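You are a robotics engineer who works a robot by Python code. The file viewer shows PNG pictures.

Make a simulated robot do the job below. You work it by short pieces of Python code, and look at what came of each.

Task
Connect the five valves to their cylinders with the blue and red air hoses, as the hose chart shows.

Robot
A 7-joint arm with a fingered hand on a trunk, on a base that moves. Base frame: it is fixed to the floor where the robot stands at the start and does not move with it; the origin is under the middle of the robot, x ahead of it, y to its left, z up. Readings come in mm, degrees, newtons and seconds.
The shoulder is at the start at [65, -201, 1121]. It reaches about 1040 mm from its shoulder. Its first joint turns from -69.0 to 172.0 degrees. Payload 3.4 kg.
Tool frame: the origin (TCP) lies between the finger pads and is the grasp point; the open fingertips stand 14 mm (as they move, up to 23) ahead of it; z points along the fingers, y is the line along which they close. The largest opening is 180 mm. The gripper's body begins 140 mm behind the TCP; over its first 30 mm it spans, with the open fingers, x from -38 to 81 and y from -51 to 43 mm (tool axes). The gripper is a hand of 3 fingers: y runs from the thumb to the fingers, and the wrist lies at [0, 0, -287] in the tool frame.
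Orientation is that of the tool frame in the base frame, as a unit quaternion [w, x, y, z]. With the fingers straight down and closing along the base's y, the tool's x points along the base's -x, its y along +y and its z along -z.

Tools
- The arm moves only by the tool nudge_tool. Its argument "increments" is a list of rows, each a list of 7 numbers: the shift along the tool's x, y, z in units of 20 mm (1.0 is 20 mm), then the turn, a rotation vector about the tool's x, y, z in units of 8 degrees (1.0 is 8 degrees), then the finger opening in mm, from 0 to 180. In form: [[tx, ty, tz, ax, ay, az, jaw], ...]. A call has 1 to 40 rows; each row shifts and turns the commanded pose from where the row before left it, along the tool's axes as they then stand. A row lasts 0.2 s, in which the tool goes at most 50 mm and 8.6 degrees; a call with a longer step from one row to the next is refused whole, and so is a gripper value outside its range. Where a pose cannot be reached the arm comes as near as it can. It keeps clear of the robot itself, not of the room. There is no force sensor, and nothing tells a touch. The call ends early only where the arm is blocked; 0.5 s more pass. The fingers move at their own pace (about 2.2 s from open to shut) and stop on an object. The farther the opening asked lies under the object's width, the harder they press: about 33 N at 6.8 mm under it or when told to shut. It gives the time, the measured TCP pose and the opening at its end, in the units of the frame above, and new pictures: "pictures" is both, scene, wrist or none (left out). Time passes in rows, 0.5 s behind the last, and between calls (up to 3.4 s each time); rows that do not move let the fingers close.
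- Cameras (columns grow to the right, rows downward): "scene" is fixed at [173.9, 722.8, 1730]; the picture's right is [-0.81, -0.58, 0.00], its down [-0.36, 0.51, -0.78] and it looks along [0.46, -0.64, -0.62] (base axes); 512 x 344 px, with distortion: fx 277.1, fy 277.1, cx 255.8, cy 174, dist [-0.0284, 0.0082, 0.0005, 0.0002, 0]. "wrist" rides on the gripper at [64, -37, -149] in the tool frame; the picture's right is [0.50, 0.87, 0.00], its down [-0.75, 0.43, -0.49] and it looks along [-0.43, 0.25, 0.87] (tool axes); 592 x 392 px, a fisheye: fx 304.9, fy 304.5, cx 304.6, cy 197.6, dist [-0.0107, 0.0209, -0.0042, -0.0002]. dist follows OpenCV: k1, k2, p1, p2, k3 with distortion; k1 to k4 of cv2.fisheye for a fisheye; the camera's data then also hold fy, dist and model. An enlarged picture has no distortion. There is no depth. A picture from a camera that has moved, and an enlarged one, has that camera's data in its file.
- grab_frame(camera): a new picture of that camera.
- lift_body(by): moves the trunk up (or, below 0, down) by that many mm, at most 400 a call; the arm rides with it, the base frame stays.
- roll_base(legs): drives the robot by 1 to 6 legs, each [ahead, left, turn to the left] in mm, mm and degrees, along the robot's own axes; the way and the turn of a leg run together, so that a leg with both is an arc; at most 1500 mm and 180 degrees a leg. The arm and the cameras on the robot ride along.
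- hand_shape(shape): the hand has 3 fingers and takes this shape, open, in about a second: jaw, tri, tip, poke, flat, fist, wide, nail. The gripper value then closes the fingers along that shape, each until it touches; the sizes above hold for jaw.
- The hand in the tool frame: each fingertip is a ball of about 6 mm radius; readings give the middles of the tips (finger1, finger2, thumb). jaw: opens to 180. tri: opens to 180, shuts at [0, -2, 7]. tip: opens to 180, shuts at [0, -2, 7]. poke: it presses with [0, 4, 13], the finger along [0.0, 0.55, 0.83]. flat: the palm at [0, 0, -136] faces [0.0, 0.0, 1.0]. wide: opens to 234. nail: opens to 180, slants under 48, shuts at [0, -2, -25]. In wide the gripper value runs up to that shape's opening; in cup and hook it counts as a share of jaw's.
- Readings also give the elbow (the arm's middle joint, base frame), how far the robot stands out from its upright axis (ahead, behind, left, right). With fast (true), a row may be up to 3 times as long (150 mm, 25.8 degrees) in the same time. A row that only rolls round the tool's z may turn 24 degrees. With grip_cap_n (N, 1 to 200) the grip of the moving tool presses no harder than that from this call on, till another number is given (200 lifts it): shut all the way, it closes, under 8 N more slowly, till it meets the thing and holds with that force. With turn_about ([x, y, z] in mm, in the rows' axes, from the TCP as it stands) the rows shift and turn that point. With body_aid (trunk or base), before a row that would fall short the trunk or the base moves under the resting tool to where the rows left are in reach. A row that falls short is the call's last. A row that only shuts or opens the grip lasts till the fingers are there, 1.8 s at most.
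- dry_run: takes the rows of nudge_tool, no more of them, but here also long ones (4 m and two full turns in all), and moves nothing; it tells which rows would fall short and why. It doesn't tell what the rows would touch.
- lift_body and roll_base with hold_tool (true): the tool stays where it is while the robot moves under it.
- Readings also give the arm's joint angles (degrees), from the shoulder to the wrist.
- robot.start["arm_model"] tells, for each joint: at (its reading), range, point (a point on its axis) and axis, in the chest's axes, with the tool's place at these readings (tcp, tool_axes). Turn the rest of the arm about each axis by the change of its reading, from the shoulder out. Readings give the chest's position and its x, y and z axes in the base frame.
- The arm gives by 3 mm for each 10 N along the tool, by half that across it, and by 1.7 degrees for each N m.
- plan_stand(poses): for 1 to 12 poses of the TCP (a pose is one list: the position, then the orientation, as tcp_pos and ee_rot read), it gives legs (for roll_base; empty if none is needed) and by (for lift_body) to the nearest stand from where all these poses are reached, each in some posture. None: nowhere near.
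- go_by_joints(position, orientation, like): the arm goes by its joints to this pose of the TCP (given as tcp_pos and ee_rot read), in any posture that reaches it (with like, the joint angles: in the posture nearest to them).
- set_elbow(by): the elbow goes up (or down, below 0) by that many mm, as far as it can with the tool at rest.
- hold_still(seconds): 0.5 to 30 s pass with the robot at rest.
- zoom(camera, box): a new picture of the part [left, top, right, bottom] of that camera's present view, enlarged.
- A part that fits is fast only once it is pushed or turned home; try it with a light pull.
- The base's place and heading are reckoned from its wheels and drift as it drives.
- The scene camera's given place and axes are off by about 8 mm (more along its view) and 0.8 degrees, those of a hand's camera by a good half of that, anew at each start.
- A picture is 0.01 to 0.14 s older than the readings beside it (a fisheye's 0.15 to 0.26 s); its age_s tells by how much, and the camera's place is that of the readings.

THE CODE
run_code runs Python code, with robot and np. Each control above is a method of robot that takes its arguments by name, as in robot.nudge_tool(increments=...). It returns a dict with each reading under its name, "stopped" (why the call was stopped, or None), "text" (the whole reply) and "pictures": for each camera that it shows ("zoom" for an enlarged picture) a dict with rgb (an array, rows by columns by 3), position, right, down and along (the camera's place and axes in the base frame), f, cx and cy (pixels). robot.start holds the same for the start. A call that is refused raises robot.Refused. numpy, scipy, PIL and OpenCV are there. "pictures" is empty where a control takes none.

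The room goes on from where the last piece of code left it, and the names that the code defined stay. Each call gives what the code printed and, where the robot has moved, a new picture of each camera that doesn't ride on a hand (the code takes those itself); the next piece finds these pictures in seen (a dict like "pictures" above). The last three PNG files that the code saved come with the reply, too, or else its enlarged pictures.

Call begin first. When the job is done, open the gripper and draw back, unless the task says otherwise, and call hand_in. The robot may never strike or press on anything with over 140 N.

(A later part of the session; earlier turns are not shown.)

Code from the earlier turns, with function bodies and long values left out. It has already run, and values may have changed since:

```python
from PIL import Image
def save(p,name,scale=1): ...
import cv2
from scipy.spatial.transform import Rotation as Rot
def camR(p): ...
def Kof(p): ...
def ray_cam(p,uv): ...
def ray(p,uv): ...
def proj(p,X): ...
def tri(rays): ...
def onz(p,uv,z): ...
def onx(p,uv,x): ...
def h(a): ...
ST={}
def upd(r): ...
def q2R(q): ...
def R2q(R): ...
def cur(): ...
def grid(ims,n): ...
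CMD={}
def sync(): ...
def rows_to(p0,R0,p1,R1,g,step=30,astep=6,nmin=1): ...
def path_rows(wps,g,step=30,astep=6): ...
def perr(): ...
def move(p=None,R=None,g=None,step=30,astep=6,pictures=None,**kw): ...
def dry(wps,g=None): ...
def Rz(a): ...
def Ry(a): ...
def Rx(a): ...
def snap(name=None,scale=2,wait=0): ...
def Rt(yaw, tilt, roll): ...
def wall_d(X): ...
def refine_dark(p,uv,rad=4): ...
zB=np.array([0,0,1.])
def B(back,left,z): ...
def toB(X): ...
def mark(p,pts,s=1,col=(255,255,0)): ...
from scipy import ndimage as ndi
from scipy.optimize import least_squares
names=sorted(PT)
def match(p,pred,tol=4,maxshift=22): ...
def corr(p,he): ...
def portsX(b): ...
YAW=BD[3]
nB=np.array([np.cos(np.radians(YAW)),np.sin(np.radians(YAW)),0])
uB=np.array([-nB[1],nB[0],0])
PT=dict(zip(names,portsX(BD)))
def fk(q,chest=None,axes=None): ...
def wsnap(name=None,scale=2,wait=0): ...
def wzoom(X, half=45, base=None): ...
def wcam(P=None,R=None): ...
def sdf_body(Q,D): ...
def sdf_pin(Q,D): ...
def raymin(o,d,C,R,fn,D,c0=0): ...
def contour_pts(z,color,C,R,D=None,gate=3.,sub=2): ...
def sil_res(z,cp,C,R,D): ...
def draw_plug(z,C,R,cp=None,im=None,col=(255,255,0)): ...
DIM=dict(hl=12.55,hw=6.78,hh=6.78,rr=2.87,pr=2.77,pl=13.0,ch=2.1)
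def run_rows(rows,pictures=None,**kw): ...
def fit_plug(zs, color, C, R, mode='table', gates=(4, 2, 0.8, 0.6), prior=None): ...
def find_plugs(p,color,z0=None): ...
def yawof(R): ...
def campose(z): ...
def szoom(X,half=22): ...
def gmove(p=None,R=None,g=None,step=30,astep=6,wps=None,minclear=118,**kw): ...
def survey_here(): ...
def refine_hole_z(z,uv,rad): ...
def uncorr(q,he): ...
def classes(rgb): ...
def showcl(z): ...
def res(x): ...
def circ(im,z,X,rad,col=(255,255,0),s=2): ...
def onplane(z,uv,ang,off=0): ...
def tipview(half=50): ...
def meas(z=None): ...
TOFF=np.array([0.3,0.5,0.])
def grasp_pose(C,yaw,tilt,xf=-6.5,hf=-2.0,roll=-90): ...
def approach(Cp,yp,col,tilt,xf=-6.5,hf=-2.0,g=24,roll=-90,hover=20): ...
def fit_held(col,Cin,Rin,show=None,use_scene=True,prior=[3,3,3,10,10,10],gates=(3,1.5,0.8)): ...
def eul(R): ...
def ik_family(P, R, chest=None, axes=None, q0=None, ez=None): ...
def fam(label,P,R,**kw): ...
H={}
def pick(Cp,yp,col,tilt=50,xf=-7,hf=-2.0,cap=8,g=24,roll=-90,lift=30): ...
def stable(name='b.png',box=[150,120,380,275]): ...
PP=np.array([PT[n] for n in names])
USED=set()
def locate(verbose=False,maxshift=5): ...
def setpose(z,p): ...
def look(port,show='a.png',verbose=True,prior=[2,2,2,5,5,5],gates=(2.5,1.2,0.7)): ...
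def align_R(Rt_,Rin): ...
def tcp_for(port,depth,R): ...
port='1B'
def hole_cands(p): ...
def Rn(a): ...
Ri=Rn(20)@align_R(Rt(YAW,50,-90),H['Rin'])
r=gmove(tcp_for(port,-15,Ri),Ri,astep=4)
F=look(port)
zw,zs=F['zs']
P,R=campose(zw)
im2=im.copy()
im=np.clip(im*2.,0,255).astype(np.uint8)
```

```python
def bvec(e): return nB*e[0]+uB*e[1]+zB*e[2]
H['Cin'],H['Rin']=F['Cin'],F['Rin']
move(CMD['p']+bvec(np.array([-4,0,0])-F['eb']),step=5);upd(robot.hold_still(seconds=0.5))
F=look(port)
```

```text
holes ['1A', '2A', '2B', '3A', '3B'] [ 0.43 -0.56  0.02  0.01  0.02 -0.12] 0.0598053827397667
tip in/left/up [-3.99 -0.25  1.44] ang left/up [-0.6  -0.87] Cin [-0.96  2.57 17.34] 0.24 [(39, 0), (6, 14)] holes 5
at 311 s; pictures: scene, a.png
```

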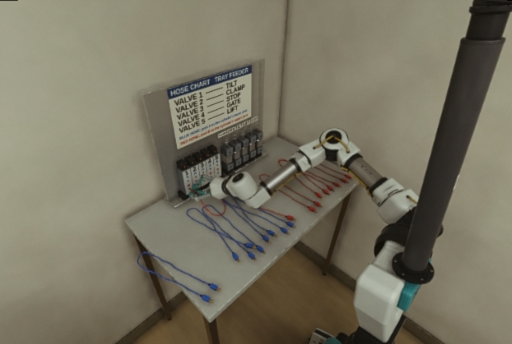

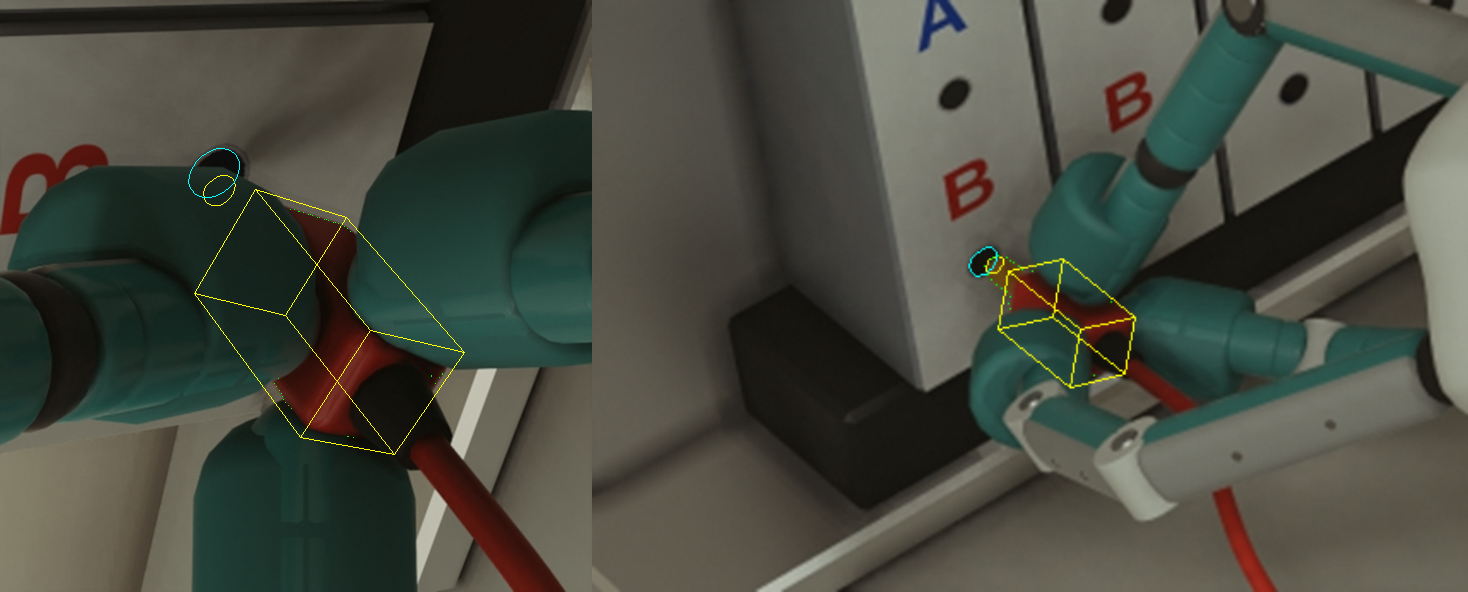

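```python
H['Cin'],H['Rin']=F['Cin'],F['Rin']
def handtip():
    p=locate();P,R=campose(p);tip=P+R@(H['Cin']+H['Rin'][:,0]*(DIM['hl']+DIM['pl']));e=tip-PT[port];return np.array([e@nB,e@uB,e[2]]),p
move(CMD['p']+bvec([2,0.1,-1.2]));F=look(port,show=None);ims=[F['ims']]
m0=classes(F['zs'][0]['rgb'])['red'][190:450,250:470]
for k in range(3):
    e=F['eb'];move(CMD['p']+bvec([2.5,-0.5*e[1],-0.5*e[2]]));F=look(port,show=None);ims.append(F['ims'])
    ch=(classes(F['zs'][0]['rgb'])['red'][190:450,250:470]^m0).sum();print('  change',ch,'lag',toB(CMD['p'])-toB(F['P']),ST['fingertips'])
    if ch>2500: break
Image.fromarray(grid([i[0][100:500,100:500] for i in ims]+[i[1][100:500,250:650] for i in ims],len(ims))).save('a.png')
```

```text
holes ['1A', '2A', '2B', '3A', '3B'] [-0.88 -0.57 -1.52  0.02 -0.02 -0.06] 0.04095755969596213
tip in/left/up [-3.16  0.04 -0.21] ang left/up [-1.06 -2.02] Cin [-1.27  3.2  18.23] 0.25 [(40, 0), (9, 12)] holes 5
holes ['2A', '2B', '3A', '3B'] [ 0.55  0.81 -1.64 -0.    0.03 -0.02] 0.0856939777896424
tip in/left/up [-0.35  0.6   0.99] ang left/up [0.48 0.95] Cin [-1.17  1.6  18.23] 0.23 [(29, 0), (6, 14)] holes 4
  change 673 lag [-4.68 -1.3  -0.4 ] [[9.4, 5.4, 6.7], [-10.8, 4.3, 7.5], [-0.6, -6.6, 6.2]]
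holes ['2A', '2B', '3B'] [-0.29 -0.32 -1.7   0.02 -0.    0.  ] 0.037089785601589584
tip in/left/up [ 2.15 -0.36 -0.54] ang left/up [-0.98 -2.38] Cin [-0.78  3.06 16.57] 0.18 [(40, 0), (8, 12)] holes 3
  change 752 lag [-2.5  -1.53 -1.25] [[9.4, 5.4, 6.7], [-10.8, 5.5, 6.7], [-0.6, -6.6, 6.2]]
holes ['2A', '2B', '3B'] [ 0.43 -0.99 -0.62  0.07  0.03 -0.01] 0.039748661856267346
tip in/left/up [ 3.37 -0.49 -0.46] ang left/up [-2.34 -1.32] Cin [-0.82  2.98 16.51] 0.25 [(44, 0), (6, 8)] holes 3
  change 1626 lag [-3.74 -1.8  -0.5 ] [[9.4, 5.4, 6.7], [-10.8, 5.5, 6.7], [0.3, -6.3, 6.6]]
at 314 s; pictures: scene, a.png
```

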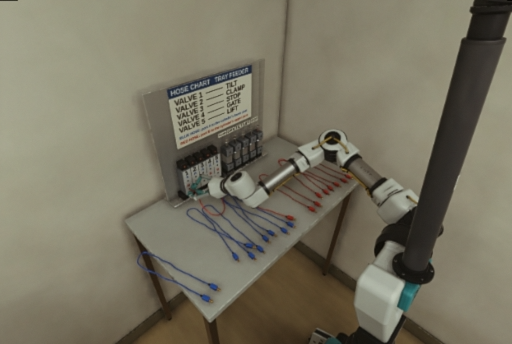

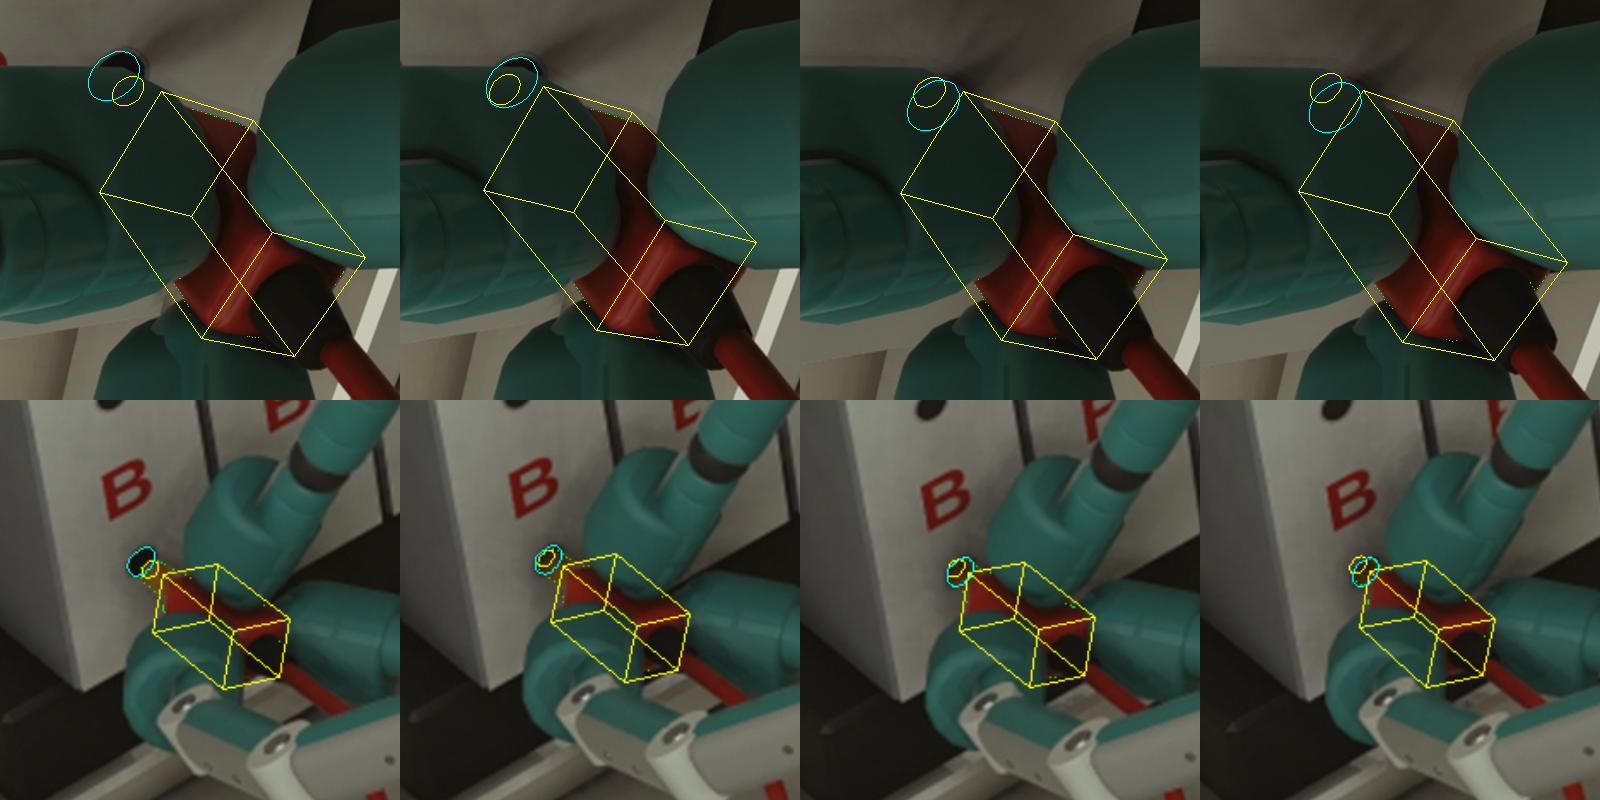

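```python
ims=[]
for k in range(4):
    move(CMD['p']+bvec([2.5,0,0]));F=look(port,show=None,verbose=False);ims.append(F['ims'])
    ch=(classes(F['zs'][0]['rgb'])['red'][190:450,250:470]^m0).sum();print(F['eb'],F['ang'],F['Cin'],'hand',handtip()[0],'change',ch,'lag',toB(CMD['p'])-toB(F['P']),ST['fingertips'])
    if ch>5000: break
Image.fromarray(grid([i[0][100:500,100:500] for i in ims]+[i[1][100:500,250:650] for i in ims],len(ims))).save('a.png')
```

```text
[ 4.62 -0.37 -0.37] [-3.28 -0.59] [-1.03  3.36 16.95] hand [ 5.4   0.74 -0.15] change 2773 lag [-5.07 -1.89 -0.76] [[10.1, 6.4, 7.3], [-10.8, 5.5, 6.7], [0.3, -6.3, 6.6]]
[ 6.5   0.02 -0.47] [-1.54 -1.35] [-0.82  2.8  16.58] hand [ 7.37  0.76 -0.52] change 2775 lag [-5.73 -1.92 -0.43] [[10.1, 6.4, 7.3], [-10.8, 5.5, 6.7], [0.3, -6.3, 6.6]]
[ 7.26 -0.22 -1.24] [-1.94 -1.74] [-0.62  4.05 15.33] hand [ 9.75  0.71 -0.76] change 5666 lag [-5.69 -1.95 -0.28] [[10.1, 6.4, 7.3], [-10.9, 7.4, 7.0], [0.2, -5.8, 5.2]]
at 317 s; pictures: scene, a.png
```

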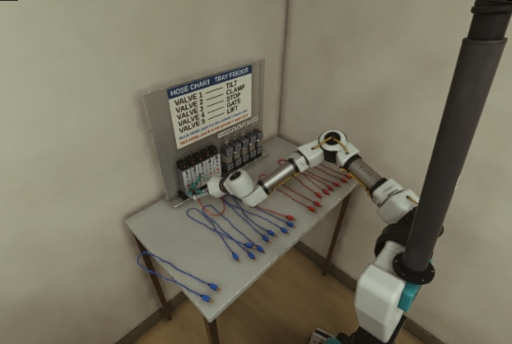

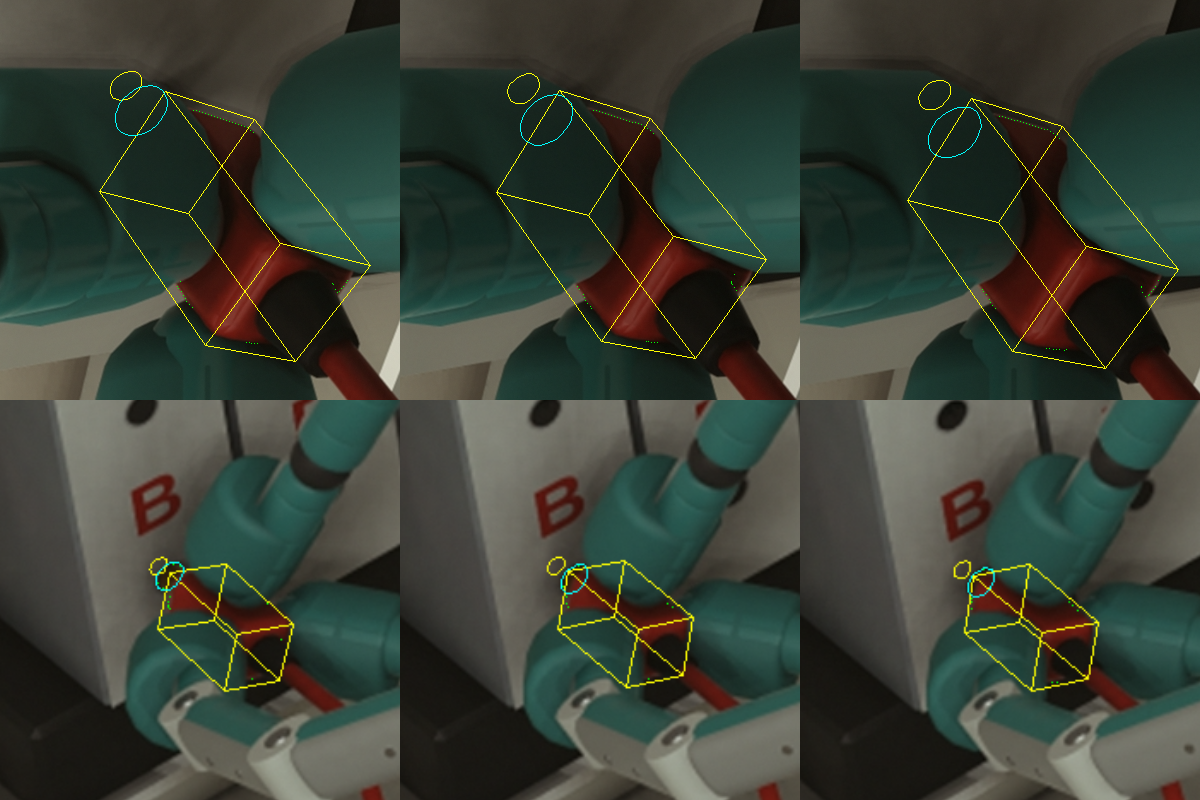

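```python
ims=[]
for k in range(3):
    move(CMD['p']+bvec([2.,0,0]));F=look(port,show=None,verbose=False,prior=[4,4,4,5,5,5],gates=(4,2.5,1.2,0.7));ims.append(F['ims'])
    print(F['eb'],F['ang'],F['Cin'],'hand',handtip()[0],'lag',toB(CMD['p'])-toB(F['P']),ST['fingertips'],ST['grip_width'])
    if F['eb'][0]>12.3: break
Image.fromarray(grid([i[0][100:500,100:500] for i in ims]+[i[1][100:500,250:650] for i in ims],len(ims))).save('a.png')
```

```text
[ 5.54 -1.08  0.18] [-3.83 -2.74] [-1.12  3.75 12.51] hand [10.35  0.84 -0.78] lag [-7.18 -2.06 -0.25] [[9.5, 7.4, 5.6], [-10.9, 7.4, 7.0], [0.2, -5.8, 5.2]] 12.2
[ 6.19 -5.08  4.38] [-16.71  10.34] [-1.94  5.14 13.95] hand [11.91  1.08 -0.87] lag [-7.51 -2.25 -0.23] [[11.1, 6.8, 6.0], [-11.2, 6.4, 6.9], [0.1, -5.1, 5.0]] 12.3
[ 8.59  6.27 -4.13] [11.02 -8.9 ] [-1.58  6.46 12.96] hand [15.18  0.37 -0.12] lag [-6.31 -1.49 -0.86] [[10.0, 5.7, 6.0], [-10.8, 6.2, 6.1], [-0.1, -2.6, 4.0]] 12.2
at 319 s; pictures: scene, a.png
```

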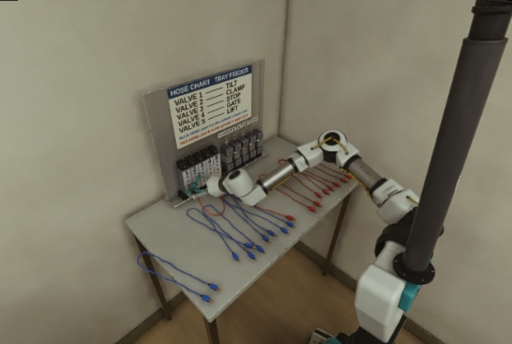

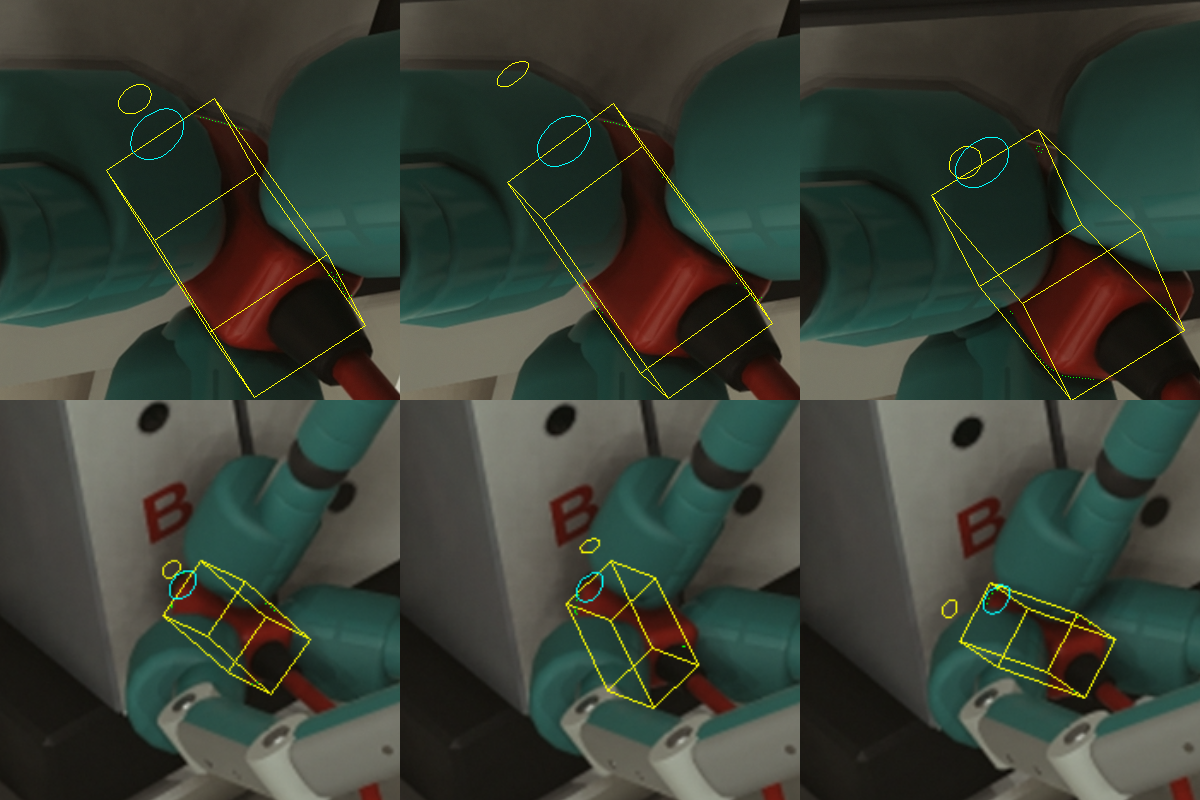

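```python
move(CMD['p']+bvec([-2.5,0,0]));r=run_rows([[0,0,0,0,0,0,28]]*3);print(r['fingertips'])
move(CMD['p']+bvec([-18,0,14]),step=6);upd(robot.hold_still(seconds=0.5))
def plug_in_port(port,col,depth0=9,roll0=20,show='a.png',use_scene=True):
    p=locate();C0=PT[port]+nB*(depth0-DIM['hl']-DIM['pl']);R0=Rn(roll0)@Rz(YAW)
    zw=setpose(wzoom(C0,50),p);zs=szoom(C0,14);Z=[zw,zs] if use_scene else [zw]
    x=np.array([depth0,0,0,roll0,0,0.])
    def pose(x):
        R=Rot.from_rotvec(np.radians(uB*x[4]+zB*x[5])).as_matrix()@Rn(x[3])@Rz(YAW)
        return PT[port]+uB*x[1]+zB*x[2]+R[:,0]*(x[0]-DIM['hl']-DIM['pl']),R
    for gate in(5,3,1.5,0.7):
        C,R=pose(x);cps=[contour_pts(z,col,C,R,gate=gate,sub=3) for z in Z]
        for cp in cps: cp['pin']=np.zeros((0,2))
        def res(x):
            C,R=pose(x);return np.concatenate([sil_res(z,cp,C,R,DIM)/0.25 for z,cp in zip(Z,cps)]+[(x-[depth0,0,0,roll0,0,0])/[8,.15,.15,15,1.5,1.5]])
        s=least_squares(res,x,loss='soft_l1',max_nfev=25);x=s.x
    C,R=pose(x);ims=[draw_plug(z,C,R,cp) for z,cp in zip(Z,cps)]
    if use_scene: ims[1]=cv2.resize(ims[1],(876,592))
    if show: Image.fromarray(np.hstack(ims)).save(show)
    print(port,'depth,left,up,roll,pitch,yaw',x,'rms',round(np.sqrt(np.mean(s.fun[:-6]**2))*.25,2),[len(c['body']) for c in cps],'holes',p['nh'])
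    return x,Z
x,Z=plug_in_port(port,'red');Image.fromarray(np.hstack([Z[0]['rgb'],cv2.resize(Z[1]['rgb'],(876,592))])).save('b.png')
```

```text
[[18.0, 10.0, 8.9], [-17.4, 10.3, 7.6], [-0.1, -17.5, 7.1]]
1B depth,left,up,roll,pitch,yaw [ 8.02 -0.27  0.22 19.53 -1.62 -1.72] rms 0.21 [93, 31] holes 4
at 323 s; pictures: scene, a.png, b.png
```

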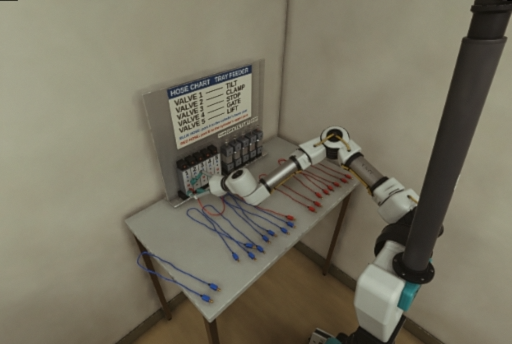

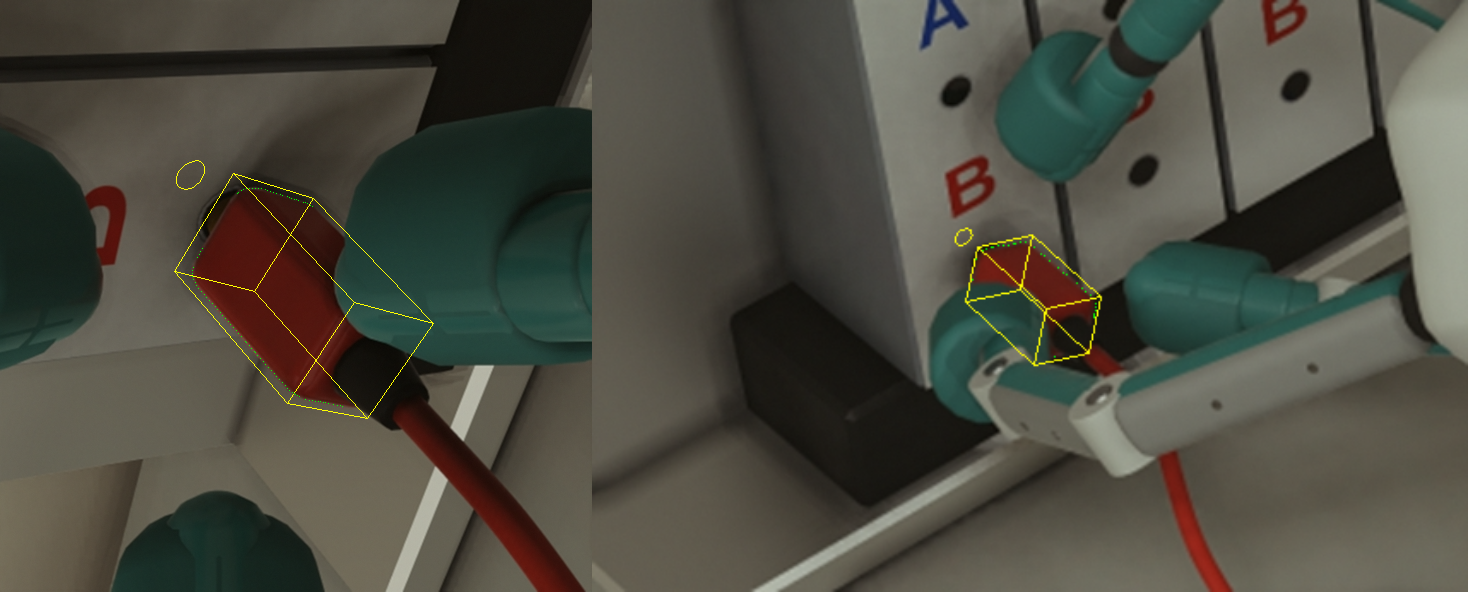

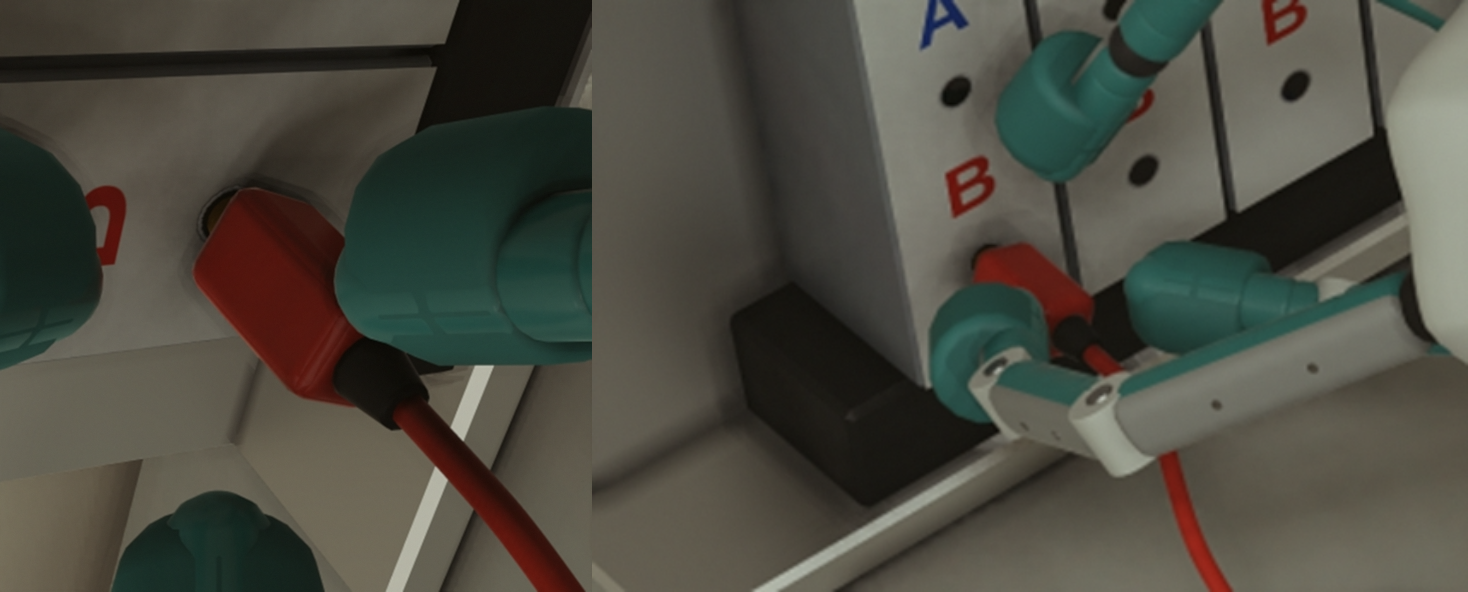

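```python
def port_pose(port,x):
    R=Rot.from_rotvec(np.radians(uB*x[4]+zB*x[5])).as_matrix()@Rn(x[3])@Rz(YAW)
    return PT[port]+uB*x[1]+zB*x[2]+R[:,0]*(x[0]-DIM['hl']-DIM['pl']),R
def plug_in_port(port,col,depth0=9,roll0=20,show=None,use_scene=True,verbose=True,rollsd=6):
    p=locate();C0,R0=port_pose(port,[depth0,0,0,roll0,0,0])
    zw=setpose(wzoom(C0,50),p);Z=[zw]+([szoom(C0,14)] if use_scene else [])
    allc=[contour_pts(z,col,C0,R0,gate=8,sub=3) for z in Z]
    for cp in allc: cp['pin']=np.zeros((0,2))
    best=None
    for d in np.arange(3,14.1,0.5):
        for rl in (roll0-rollsd,roll0,roll0+rollsd):
            C,R=port_pose(port,[d,0,0,rl,0,0]);e=np.concatenate([sil_res(z,cp,C,R,DIM) for z,cp in zip(Z,allc)])
            sc=np.exp(-e**2/0.5).sum()-0.3*((e>1)&(e<4)).sum()
            if best is None or sc>best[0]: best=(sc,d,rl)
    x=np.array([best[1],0,0,best[2],0,0.])
    for gate in(1.5,0.7):
        C,R=port_pose(port,x);cps=[contour_pts(z,col,C,R,gate=gate,sub=3) for z in Z]
        for cp in cps: cp['pin']=np.zeros((0,2))
        def res(x):
            C,R=port_pose(port,x);return np.concatenate([sil_res(z,cp,C,R,DIM)/0.3 for z,cp in zip(Z,cps)]+[(x-[depth0,0,0,roll0,0,0])/[8,.1,.1,rollsd/2,.7,.7]])
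        s=least_squares(res,x,loss='soft_l1',max_nfev=25);x=s.x
    C,R=port_pose(port,x);ims=[draw_plug(z,C,R,cp) for z,cp in zip(Z,cps)]
    if use_scene: ims[1]=cv2.resize(ims[1],(876,592))
    if show: Image.fromarray(np.hstack(ims)).save(show)
    n=[len(c['body']) for c in cps];rms=float(np.sqrt(np.mean(s.fun[:-6]**2))*.3) if sum(n)>1 else 9
    if verbose: print(port,'depth,left,up,roll,pitch,yaw',x,'rms',round(rms,2),n,'holes',p['nh'])
    return dict(x=x,Z=Z,ims=ims,p=p,P=campose(p)[0],n=n,rms=rms)
def regrasp_pose(port,x,tilt=55,xf=-8,hf=-3):
    C,R=port_pose(port,[x[0],0,0,x[3],0,0]);Rtool=R@Rt(0,tilt,-90);loc=Rz(90)@np.array([6.5,0,7.])+TOFF
    return C+R@np.array([xf,0,hf])-Rtool@loc,Rtool
Pg,Rg=regrasp_pose(port,x);off=campose(locate())[0]-CMD['p']
move(Pg-off+bvec([-6,0,6]),Rg,g=26,step=6);move(Pg-off,Rg,step=4);e=campose(locate())[0]-Pg;print(e);move(CMD['p']-0.8*e);print(campose(locate())[0]-Pg)
r=run_rows([[0,0,0,0,0,0,3]]*5,grip_cap_n=25);print(r['grip_width'],r['fingertips'])
G=plug_in_port(port,'red',8,19.5,show='a.png');print('lag',toB(CMD['p'])-toB(G['P']))
```

```text
[-1.25  0.29  1.91]
[-0.01 -0.59 -0.46]
14.9 [[10.6, 4.7, 5.8], [-10.1, 5.2, 6.2], [0.0, -7.5, 4.1]]
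1B depth,left,up,roll,pitch,yaw [ 8.59 -0.02 -0.09 18.8  -1.65 -2.47] rms 0.31 [62, 12] holes 3
lag [-0.77 -1.11 -1.79]
at 328 s; pictures: scene, a.png
```

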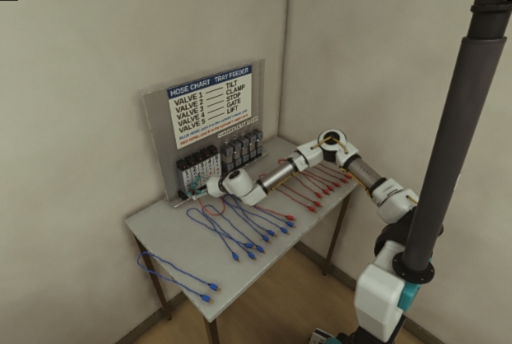

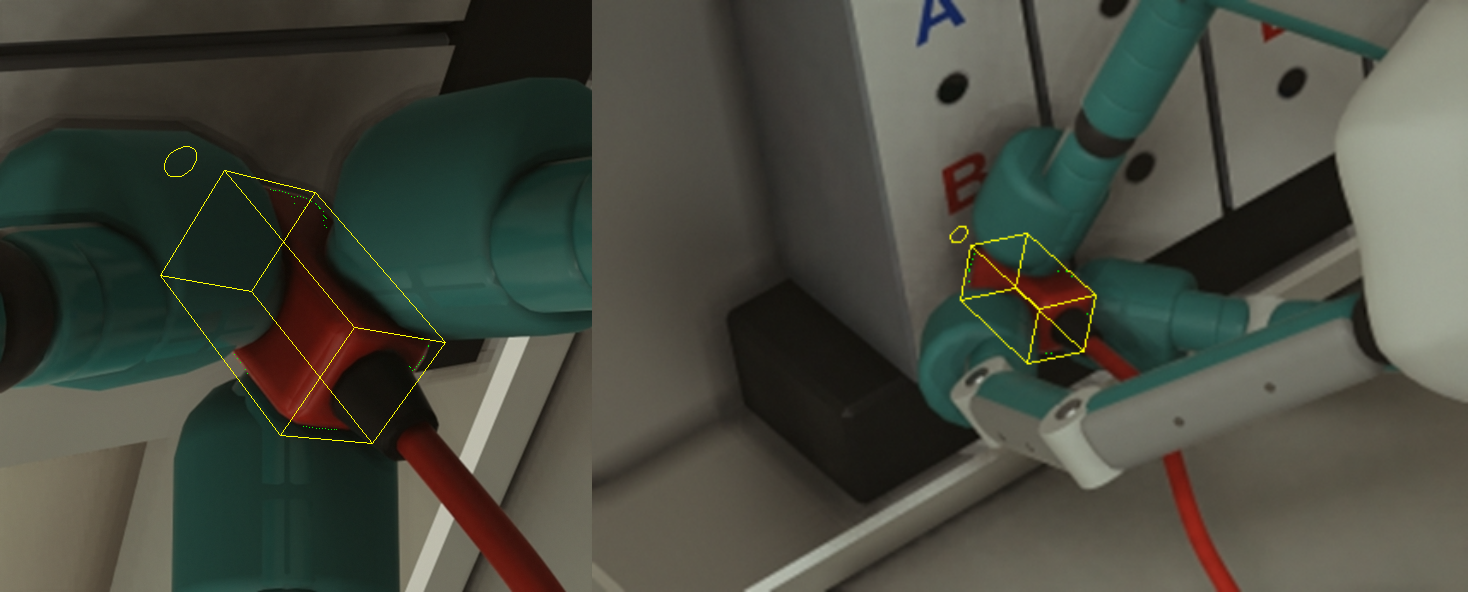

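```python
ims=[]
for k in range(6):
    move(CMD['p']+bvec([2.,0,0]));G=plug_in_port(port,'red',10,19.5);print('   lag',toB(CMD['p'])-toB(G['P']),'hand',toB(G['P']),ST['fingertips']);ims.append(G['ims'])
    if G['x'][0]>12.4: break
Image.fromarray(grid([i[0][100:500,100:500] for i in ims]+[i[1][100:500,250:650] for i in ims],len(ims))).save('a.png')
```

```text
1B depth,left,up,roll,pitch,yaw [ 8.72 -0.03 -0.05 18.91 -2.36 -2.84] rms 0.22 [61, 13] holes 3
   lag [-2.64 -1.08 -1.89] hand [ 25.21 157.47 950.34] [[10.6, 4.7, 5.8], [-9.9, 5.4, 6.4], [0.0, -7.5, 4.1]]
1B depth,left,up,roll,pitch,yaw [ 8.91 -0.05 -0.19 18.83 -2.75 -3.45] rms 0.26 [61, 11] holes 3
   lag [-3.93 -1.01 -2.04] hand [ 24.5  157.4  950.49] [[10.5, 5.7, 6.4], [-10.3, 6.1, 5.8], [-0.3, -7.1, 3.2]]
1B depth,left,up,roll,pitch,yaw [ 8.71 -0.03 -0.07 18.97 -2.74 -3.44] rms 0.24 [55, 12] holes 3
   lag [-5.36 -1.08 -2.52] hand [ 23.93 157.47 950.97] [[10.5, 5.7, 6.4], [-10.0, 6.4, 7.0], [-0.3, -7.1, 3.2]]
1B depth,left,up,roll,pitch,yaw [ 7.89 -0.11 -0.06 18.69 -1.42 -2.03] rms 0.25 [60, 7] holes 3
   lag [-7.36 -1.12 -2.58] hand [ 23.93 157.51 951.02] [[10.1, 7.8, 5.9], [-9.3, 6.5, 6.9], [0.0, -6.5, 4.3]]
1B depth,left,up,roll,pitch,yaw [ 7.8  -0.07 -0.04 18.54 -1.64 -2.24] rms 0.25 [55, 7] holes 3
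   lag [-8.63 -1.24 -3.  ] hand [ 23.2  157.62 951.44] [[10.1, 7.8, 5.9], [-9.3, 6.5, 6.9], [0.0, -6.5, 4.3]]
1B depth,left,up,roll,pitch,yaw [ 8.07 -0.07 -0.01 20.33 -1.99 -2.88] rms 0.25 [65, 9] holes 3
   lag [-10.16  -1.38  -3.06] hand [ 22.73 157.77 951.5 ] [[10.2, 7.0, 6.1], [-10.1, 7.7, 6.9], [0.0, -6.5, 4.3]]
at 331 s; pictures: scene
```

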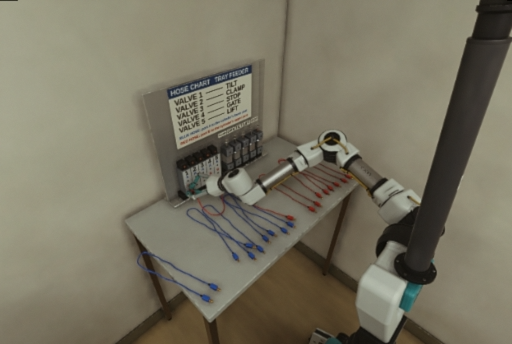

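```python
Image.fromarray(grid([ims[0][0],ims[-1][0]],2)).save('b.png')
ims=[]
for d in (-5,-4,-2,-1.5,-1.5,-1.5):
    move(CMD['p']+bvec([d,0,0]));G=plug_in_port(port,'red',8,19.5);print('   lag',toB(CMD['p'])-toB(G['P']),'hand',toB(G['P']),ST['fingertips']);ims.append(G['ims'])
    if G['x'][0]<6.5: break
Image.fromarray(np.hstack(ims[-1])).save('a.png')
```

```text
1B depth,left,up,roll,pitch,yaw [ 9.26  0.19 -0.   25.58 -1.23 -1.7 ] rms 0.36 [74, 7] holes 3
   lag [-4.01 -1.57 -2.69] hand [ 21.57 157.96 951.13] [[10.0, 6.4, 6.3], [-10.4, 6.5, 5.5], [0.1, -7.2, 4.4]]
1B depth,left,up,roll,pitch,yaw [ 9.57 -0.01 -0.05 22.88 -1.4  -2.18] rms 0.32 [58, 7] holes 3
   lag [-0.07 -1.47 -2.64] hand [ 21.64 157.86 951.08] [[10.3, 4.3, 5.6], [-10.0, 5.2, 6.3], [0.1, -7.2, 4.4]]
1B depth,left,up,roll,pitch,yaw [ 9.77  0.05 -0.01 30.2  -0.77 -1.79] rms 0.37 [60, 8] holes 3
   lag [ 1.24 -1.4  -2.27] hand [ 22.33 157.79 950.71] [[10.3, 4.3, 5.6], [-9.8, 5.1, 6.6], [0.1, -7.2, 4.4]]
1B depth,left,up,roll,pitch,yaw [ 9.95  0.09  0.01 31.32 -0.77 -1.26] rms 0.35 [61, 6] holes 3
   lag [ 2.21 -1.24 -2.08] hand [ 22.86 157.63 950.53] [[10.3, 4.3, 5.6], [-9.8, 5.1, 6.6], [0.1, -7.2, 4.4]]
1B depth,left,up,roll,pitch,yaw [10.18  0.1   0.01 30.39 -0.9  -1.19] rms 0.38 [72, 9] holes 3
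   lag [ 3.48 -1.13 -2.03] hand [ 23.09 157.52 950.47] [[10.3, 4.3, 5.6], [-9.8, 5.1, 6.6], [0.1, -7.2, 4.4]]
1B depth,left,up,roll,pitch,yaw [ 9.34  0.08  0.02 31.47 -1.14 -0.34] rms 0.37 [70, 12] holes 3
   lag [ 3.75 -0.79 -1.89] hand [ 24.32 157.18 950.33] [[10.3, 4.3, 5.6], [-9.8, 5.1, 6.6], [0.1, -7.2, 4.4]]
at 334 s; pictures: scene, b.png, a.png
```

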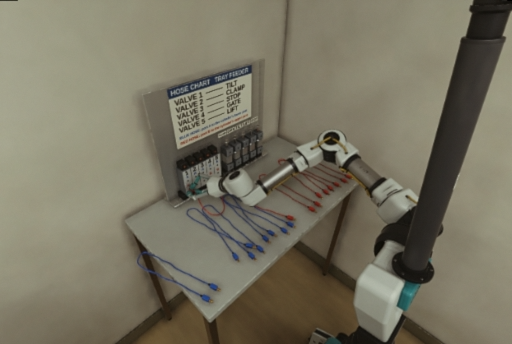

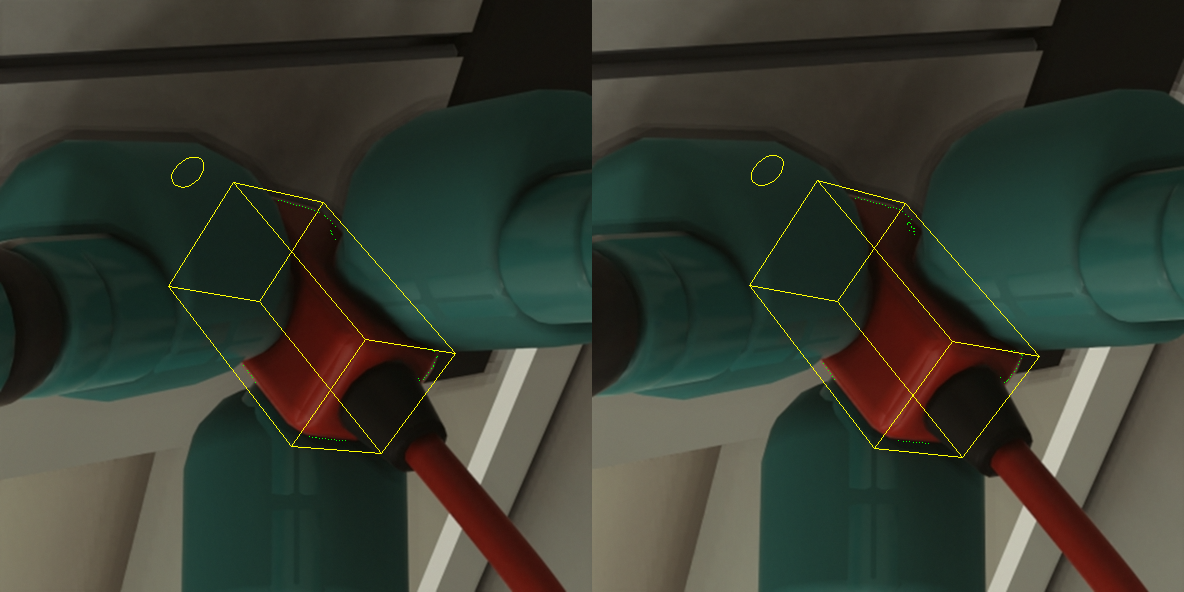

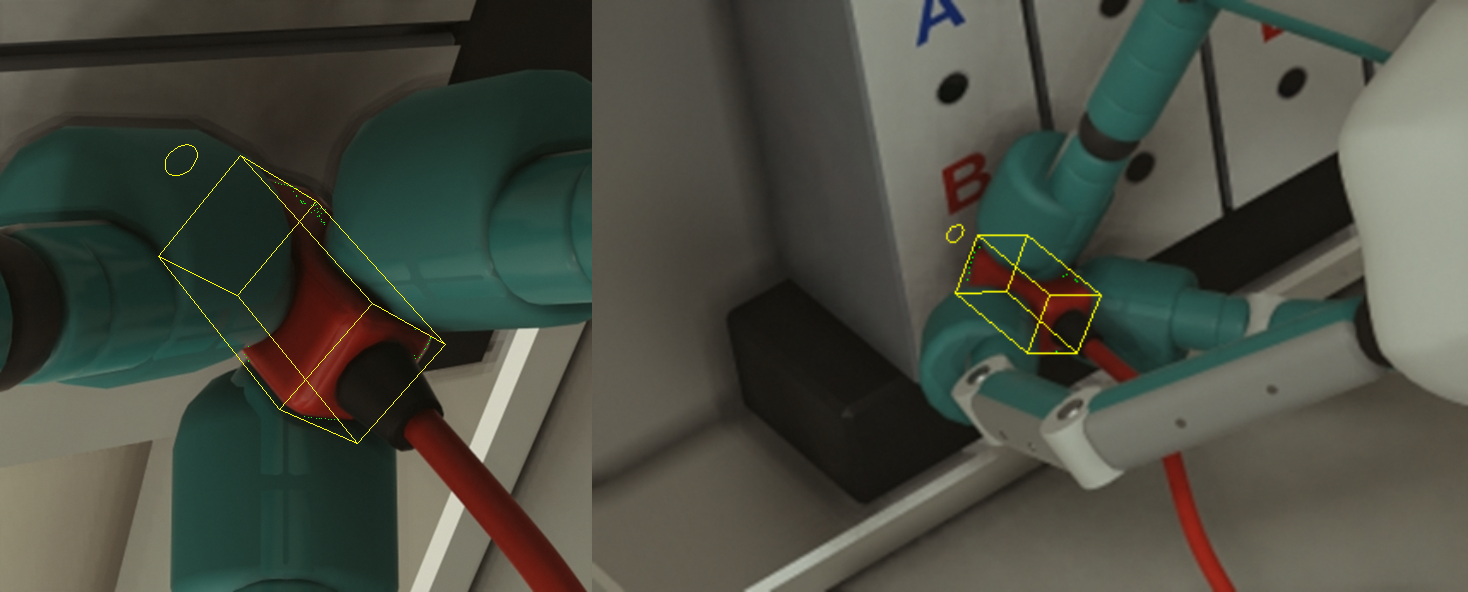

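```python
print(G['p']['d'],G['P']-np.array(ST['tcp_pos']))
move(CMD['p']+bvec([3.5,0,0]));r=run_rows([[0,0,0,0,0,0,28]]*3)
move(CMD['p']+bvec([-18,0,14]),step=6);upd(robot.hold_still(seconds=0.5))
G=plug_in_port(port,'red',9,22,show='a.png',rollsd=8)
```

```text
[-0.78 -1.55  0.48  0.05  0.   -0.07] [0.79 0.   0.53]
1B depth,left,up,roll,pitch,yaw [ 4.25 -0.05 -0.06 15.91 -4.21 -1.28] rms 0.23 [122, 34] holes 3
at 338 s; pictures: scene, a.png
```

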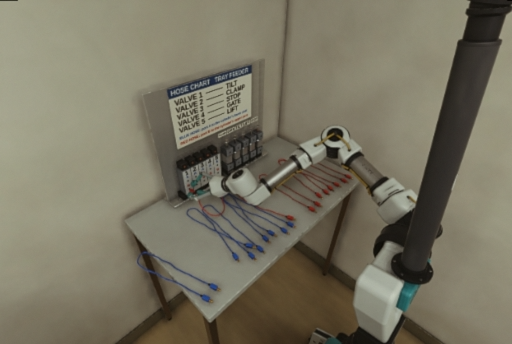

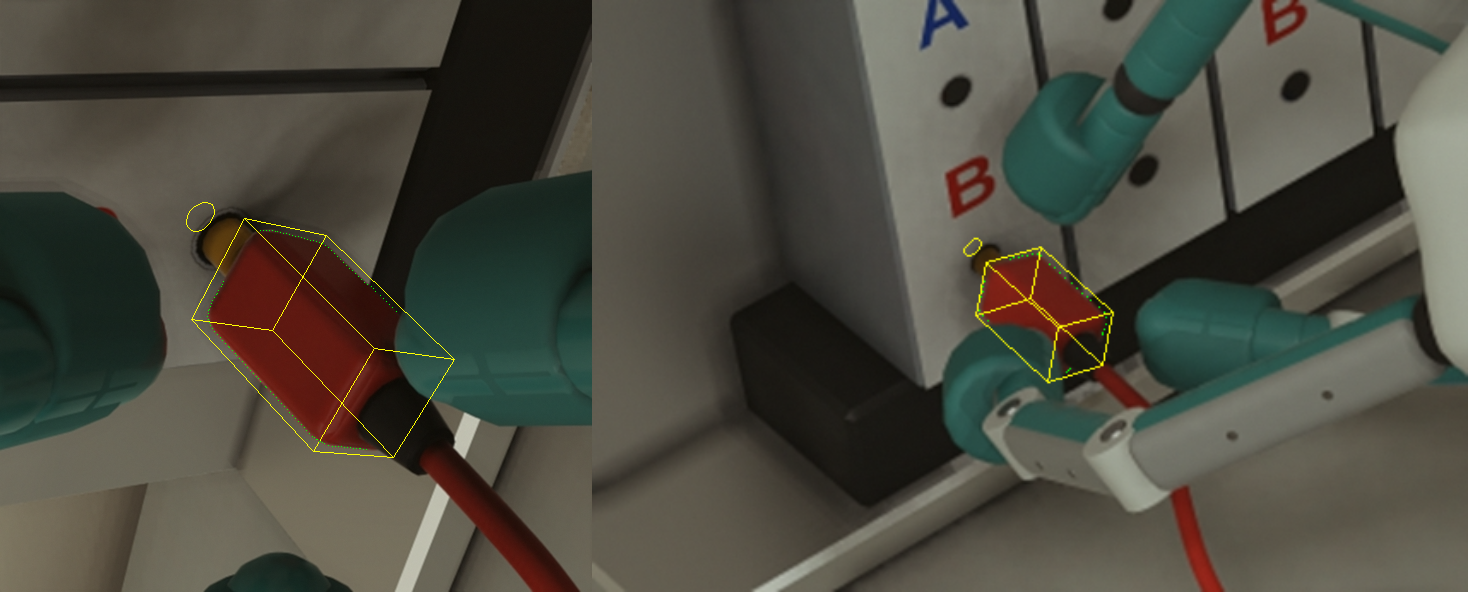

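```python
def push_pose(port,depth,roll,tilt=60,hf=1.0,rr=8.5,gap=5.0):
    C,R=port_pose(port,[depth,0,0,roll,0,0]);Rtool=R@Rt(0,tilt,-90);loc=Rz(90)@np.array([rr/2,0,7.])+TOFF
    return C+R@np.array([-DIM['hl']-gap,0,hf])-Rtool@loc,Rtool
Pg,Rg=push_pose(port,4.25-4,16);off=campose(locate())[0]-CMD['p']
move(Pg-off+bvec([0,0,10]),Rg,g=26,step=6);move(Pg-off,Rg,step=4);e=campose(locate())[0]-Pg;print(e);move(CMD['p']-0.7*e);print(campose(locate())[0]-Pg)
r=run_rows([[0,0,0,0,0,0,12]]*2,grip_cap_n=3);r=run_rows([[0,0,0,0,0,0,5]]*2);print(r['grip_width'],r['fingertips'])
G=plug_in_port(port,'red',4,16,show='a.png');print('lag',toB(CMD['p'])-toB(G['P']))
```

```text
[-1.36  0.54  0.15]
[-0.8   0.37 -1.35]
8.4 [[7.1, 2.8, 6.6], [-7.5, 3.5, 6.3], [0.1, -7.1, 6.1]]
1B depth,left,up,roll,pitch,yaw [ 5.33  0.2  -0.05 16.17 -4.23 -2.09] rms 0.12 [39, 16] holes 4
lag [-2.05 -1.87  0.47]
at 343 s; pictures: scene, a.png
```

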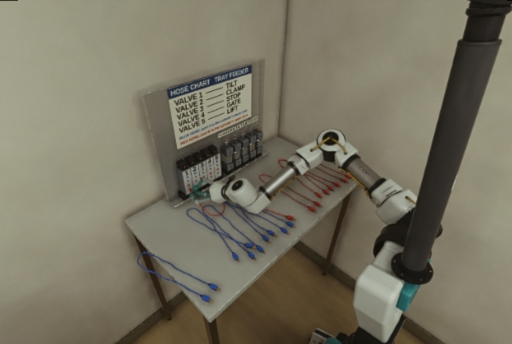

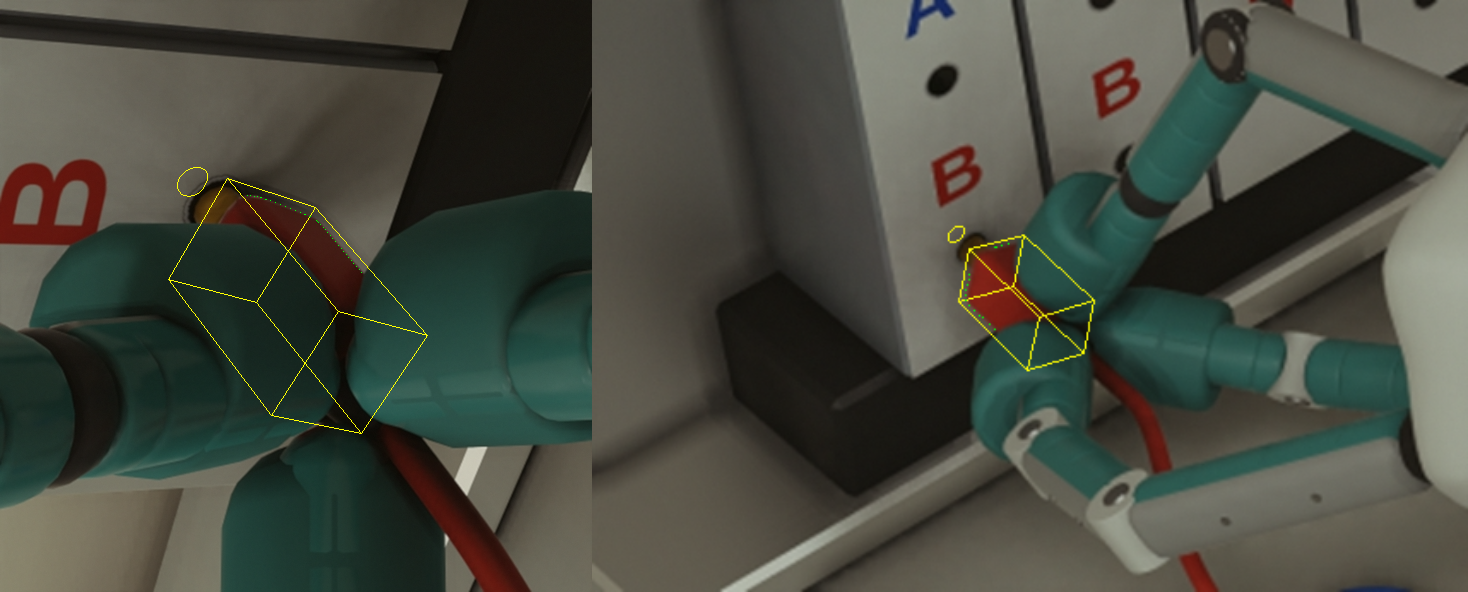

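```python
ims=[]
for k in range(7):
    move(CMD['p']+bvec([2.5,0,0]));G=plug_in_port(port,'red',8,16);print('   lag',toB(CMD['p'])-toB(G['P']),'hand',toB(G['P']),ST['fingertips']);ims.append(G['ims'])
    if G['x'][0]>12.4 or (toB(CMD['p'])-toB(G['P']))[0]<-10: break
Image.fromarray(grid([i[0][120:480,100:460] for i in ims[-4:]]+[i[1][120:480,250:610] for i in ims[-4:]],len(ims[-4:]))).save('a.png')
```

```text
1B depth,left,up,roll,pitch,yaw [ 3.61 -0.02 -0.02 16.08 -0.32  0.44] rms 0.06 [38, 3] holes 4
   lag [-4.41 -1.94  0.35] hand [ 45.87 158.5  951.44] [[7.1, 2.8, 6.6], [-7.5, 3.5, 6.3], [0.0, -6.8, 5.8]]
1B depth,left,up,roll,pitch,yaw [ 3.26 -0.03 -0.02 15.   -0.39  0.53] rms 0.07 [41, 3] holes 4
   lag [-5.72 -2.12  0.24] hand [ 44.68 158.68 951.55] [[7.1, 4.4, 5.9], [-7.5, 3.5, 6.3], [0.0, -6.8, 5.8]]
1B depth,left,up,roll,pitch,yaw [ 3.27 -0.04 -0.03 14.29 -0.53  0.68] rms 0.05 [40, 1] holes 4
   lag [-7.23 -2.11  0.28] hand [ 43.69 158.67 951.51] [[8.1, 5.1, 6.3], [-7.1, 4.4, 5.8], [0.0, -6.8, 5.8]]
1B depth,left,up,roll,pitch,yaw [ 4.09 -0.04 -0.03 13.34 -0.58  0.81] rms 0.06 [41, 1] holes 4
   lag [-7.64 -2.51 -0.04] hand [ 41.6  159.07 951.83] [[8.1, 5.1, 6.3], [-7.1, 4.4, 5.8], [0.0, -6.8, 5.8]]
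1B depth,left,up,roll,pitch,yaw [ 4.1  -0.05 -0.04 13.73 -0.54  0.77] rms 0.05 [41, 0] holes 4
   lag [-10.03  -2.53  -0.17] hand [ 41.49 159.09 951.96] [[8.0, 6.4, 5.6], [-6.8, 5.4, 5.7], [0.0, -6.8, 5.8]]
at 346 s; pictures: scene, a.png
```

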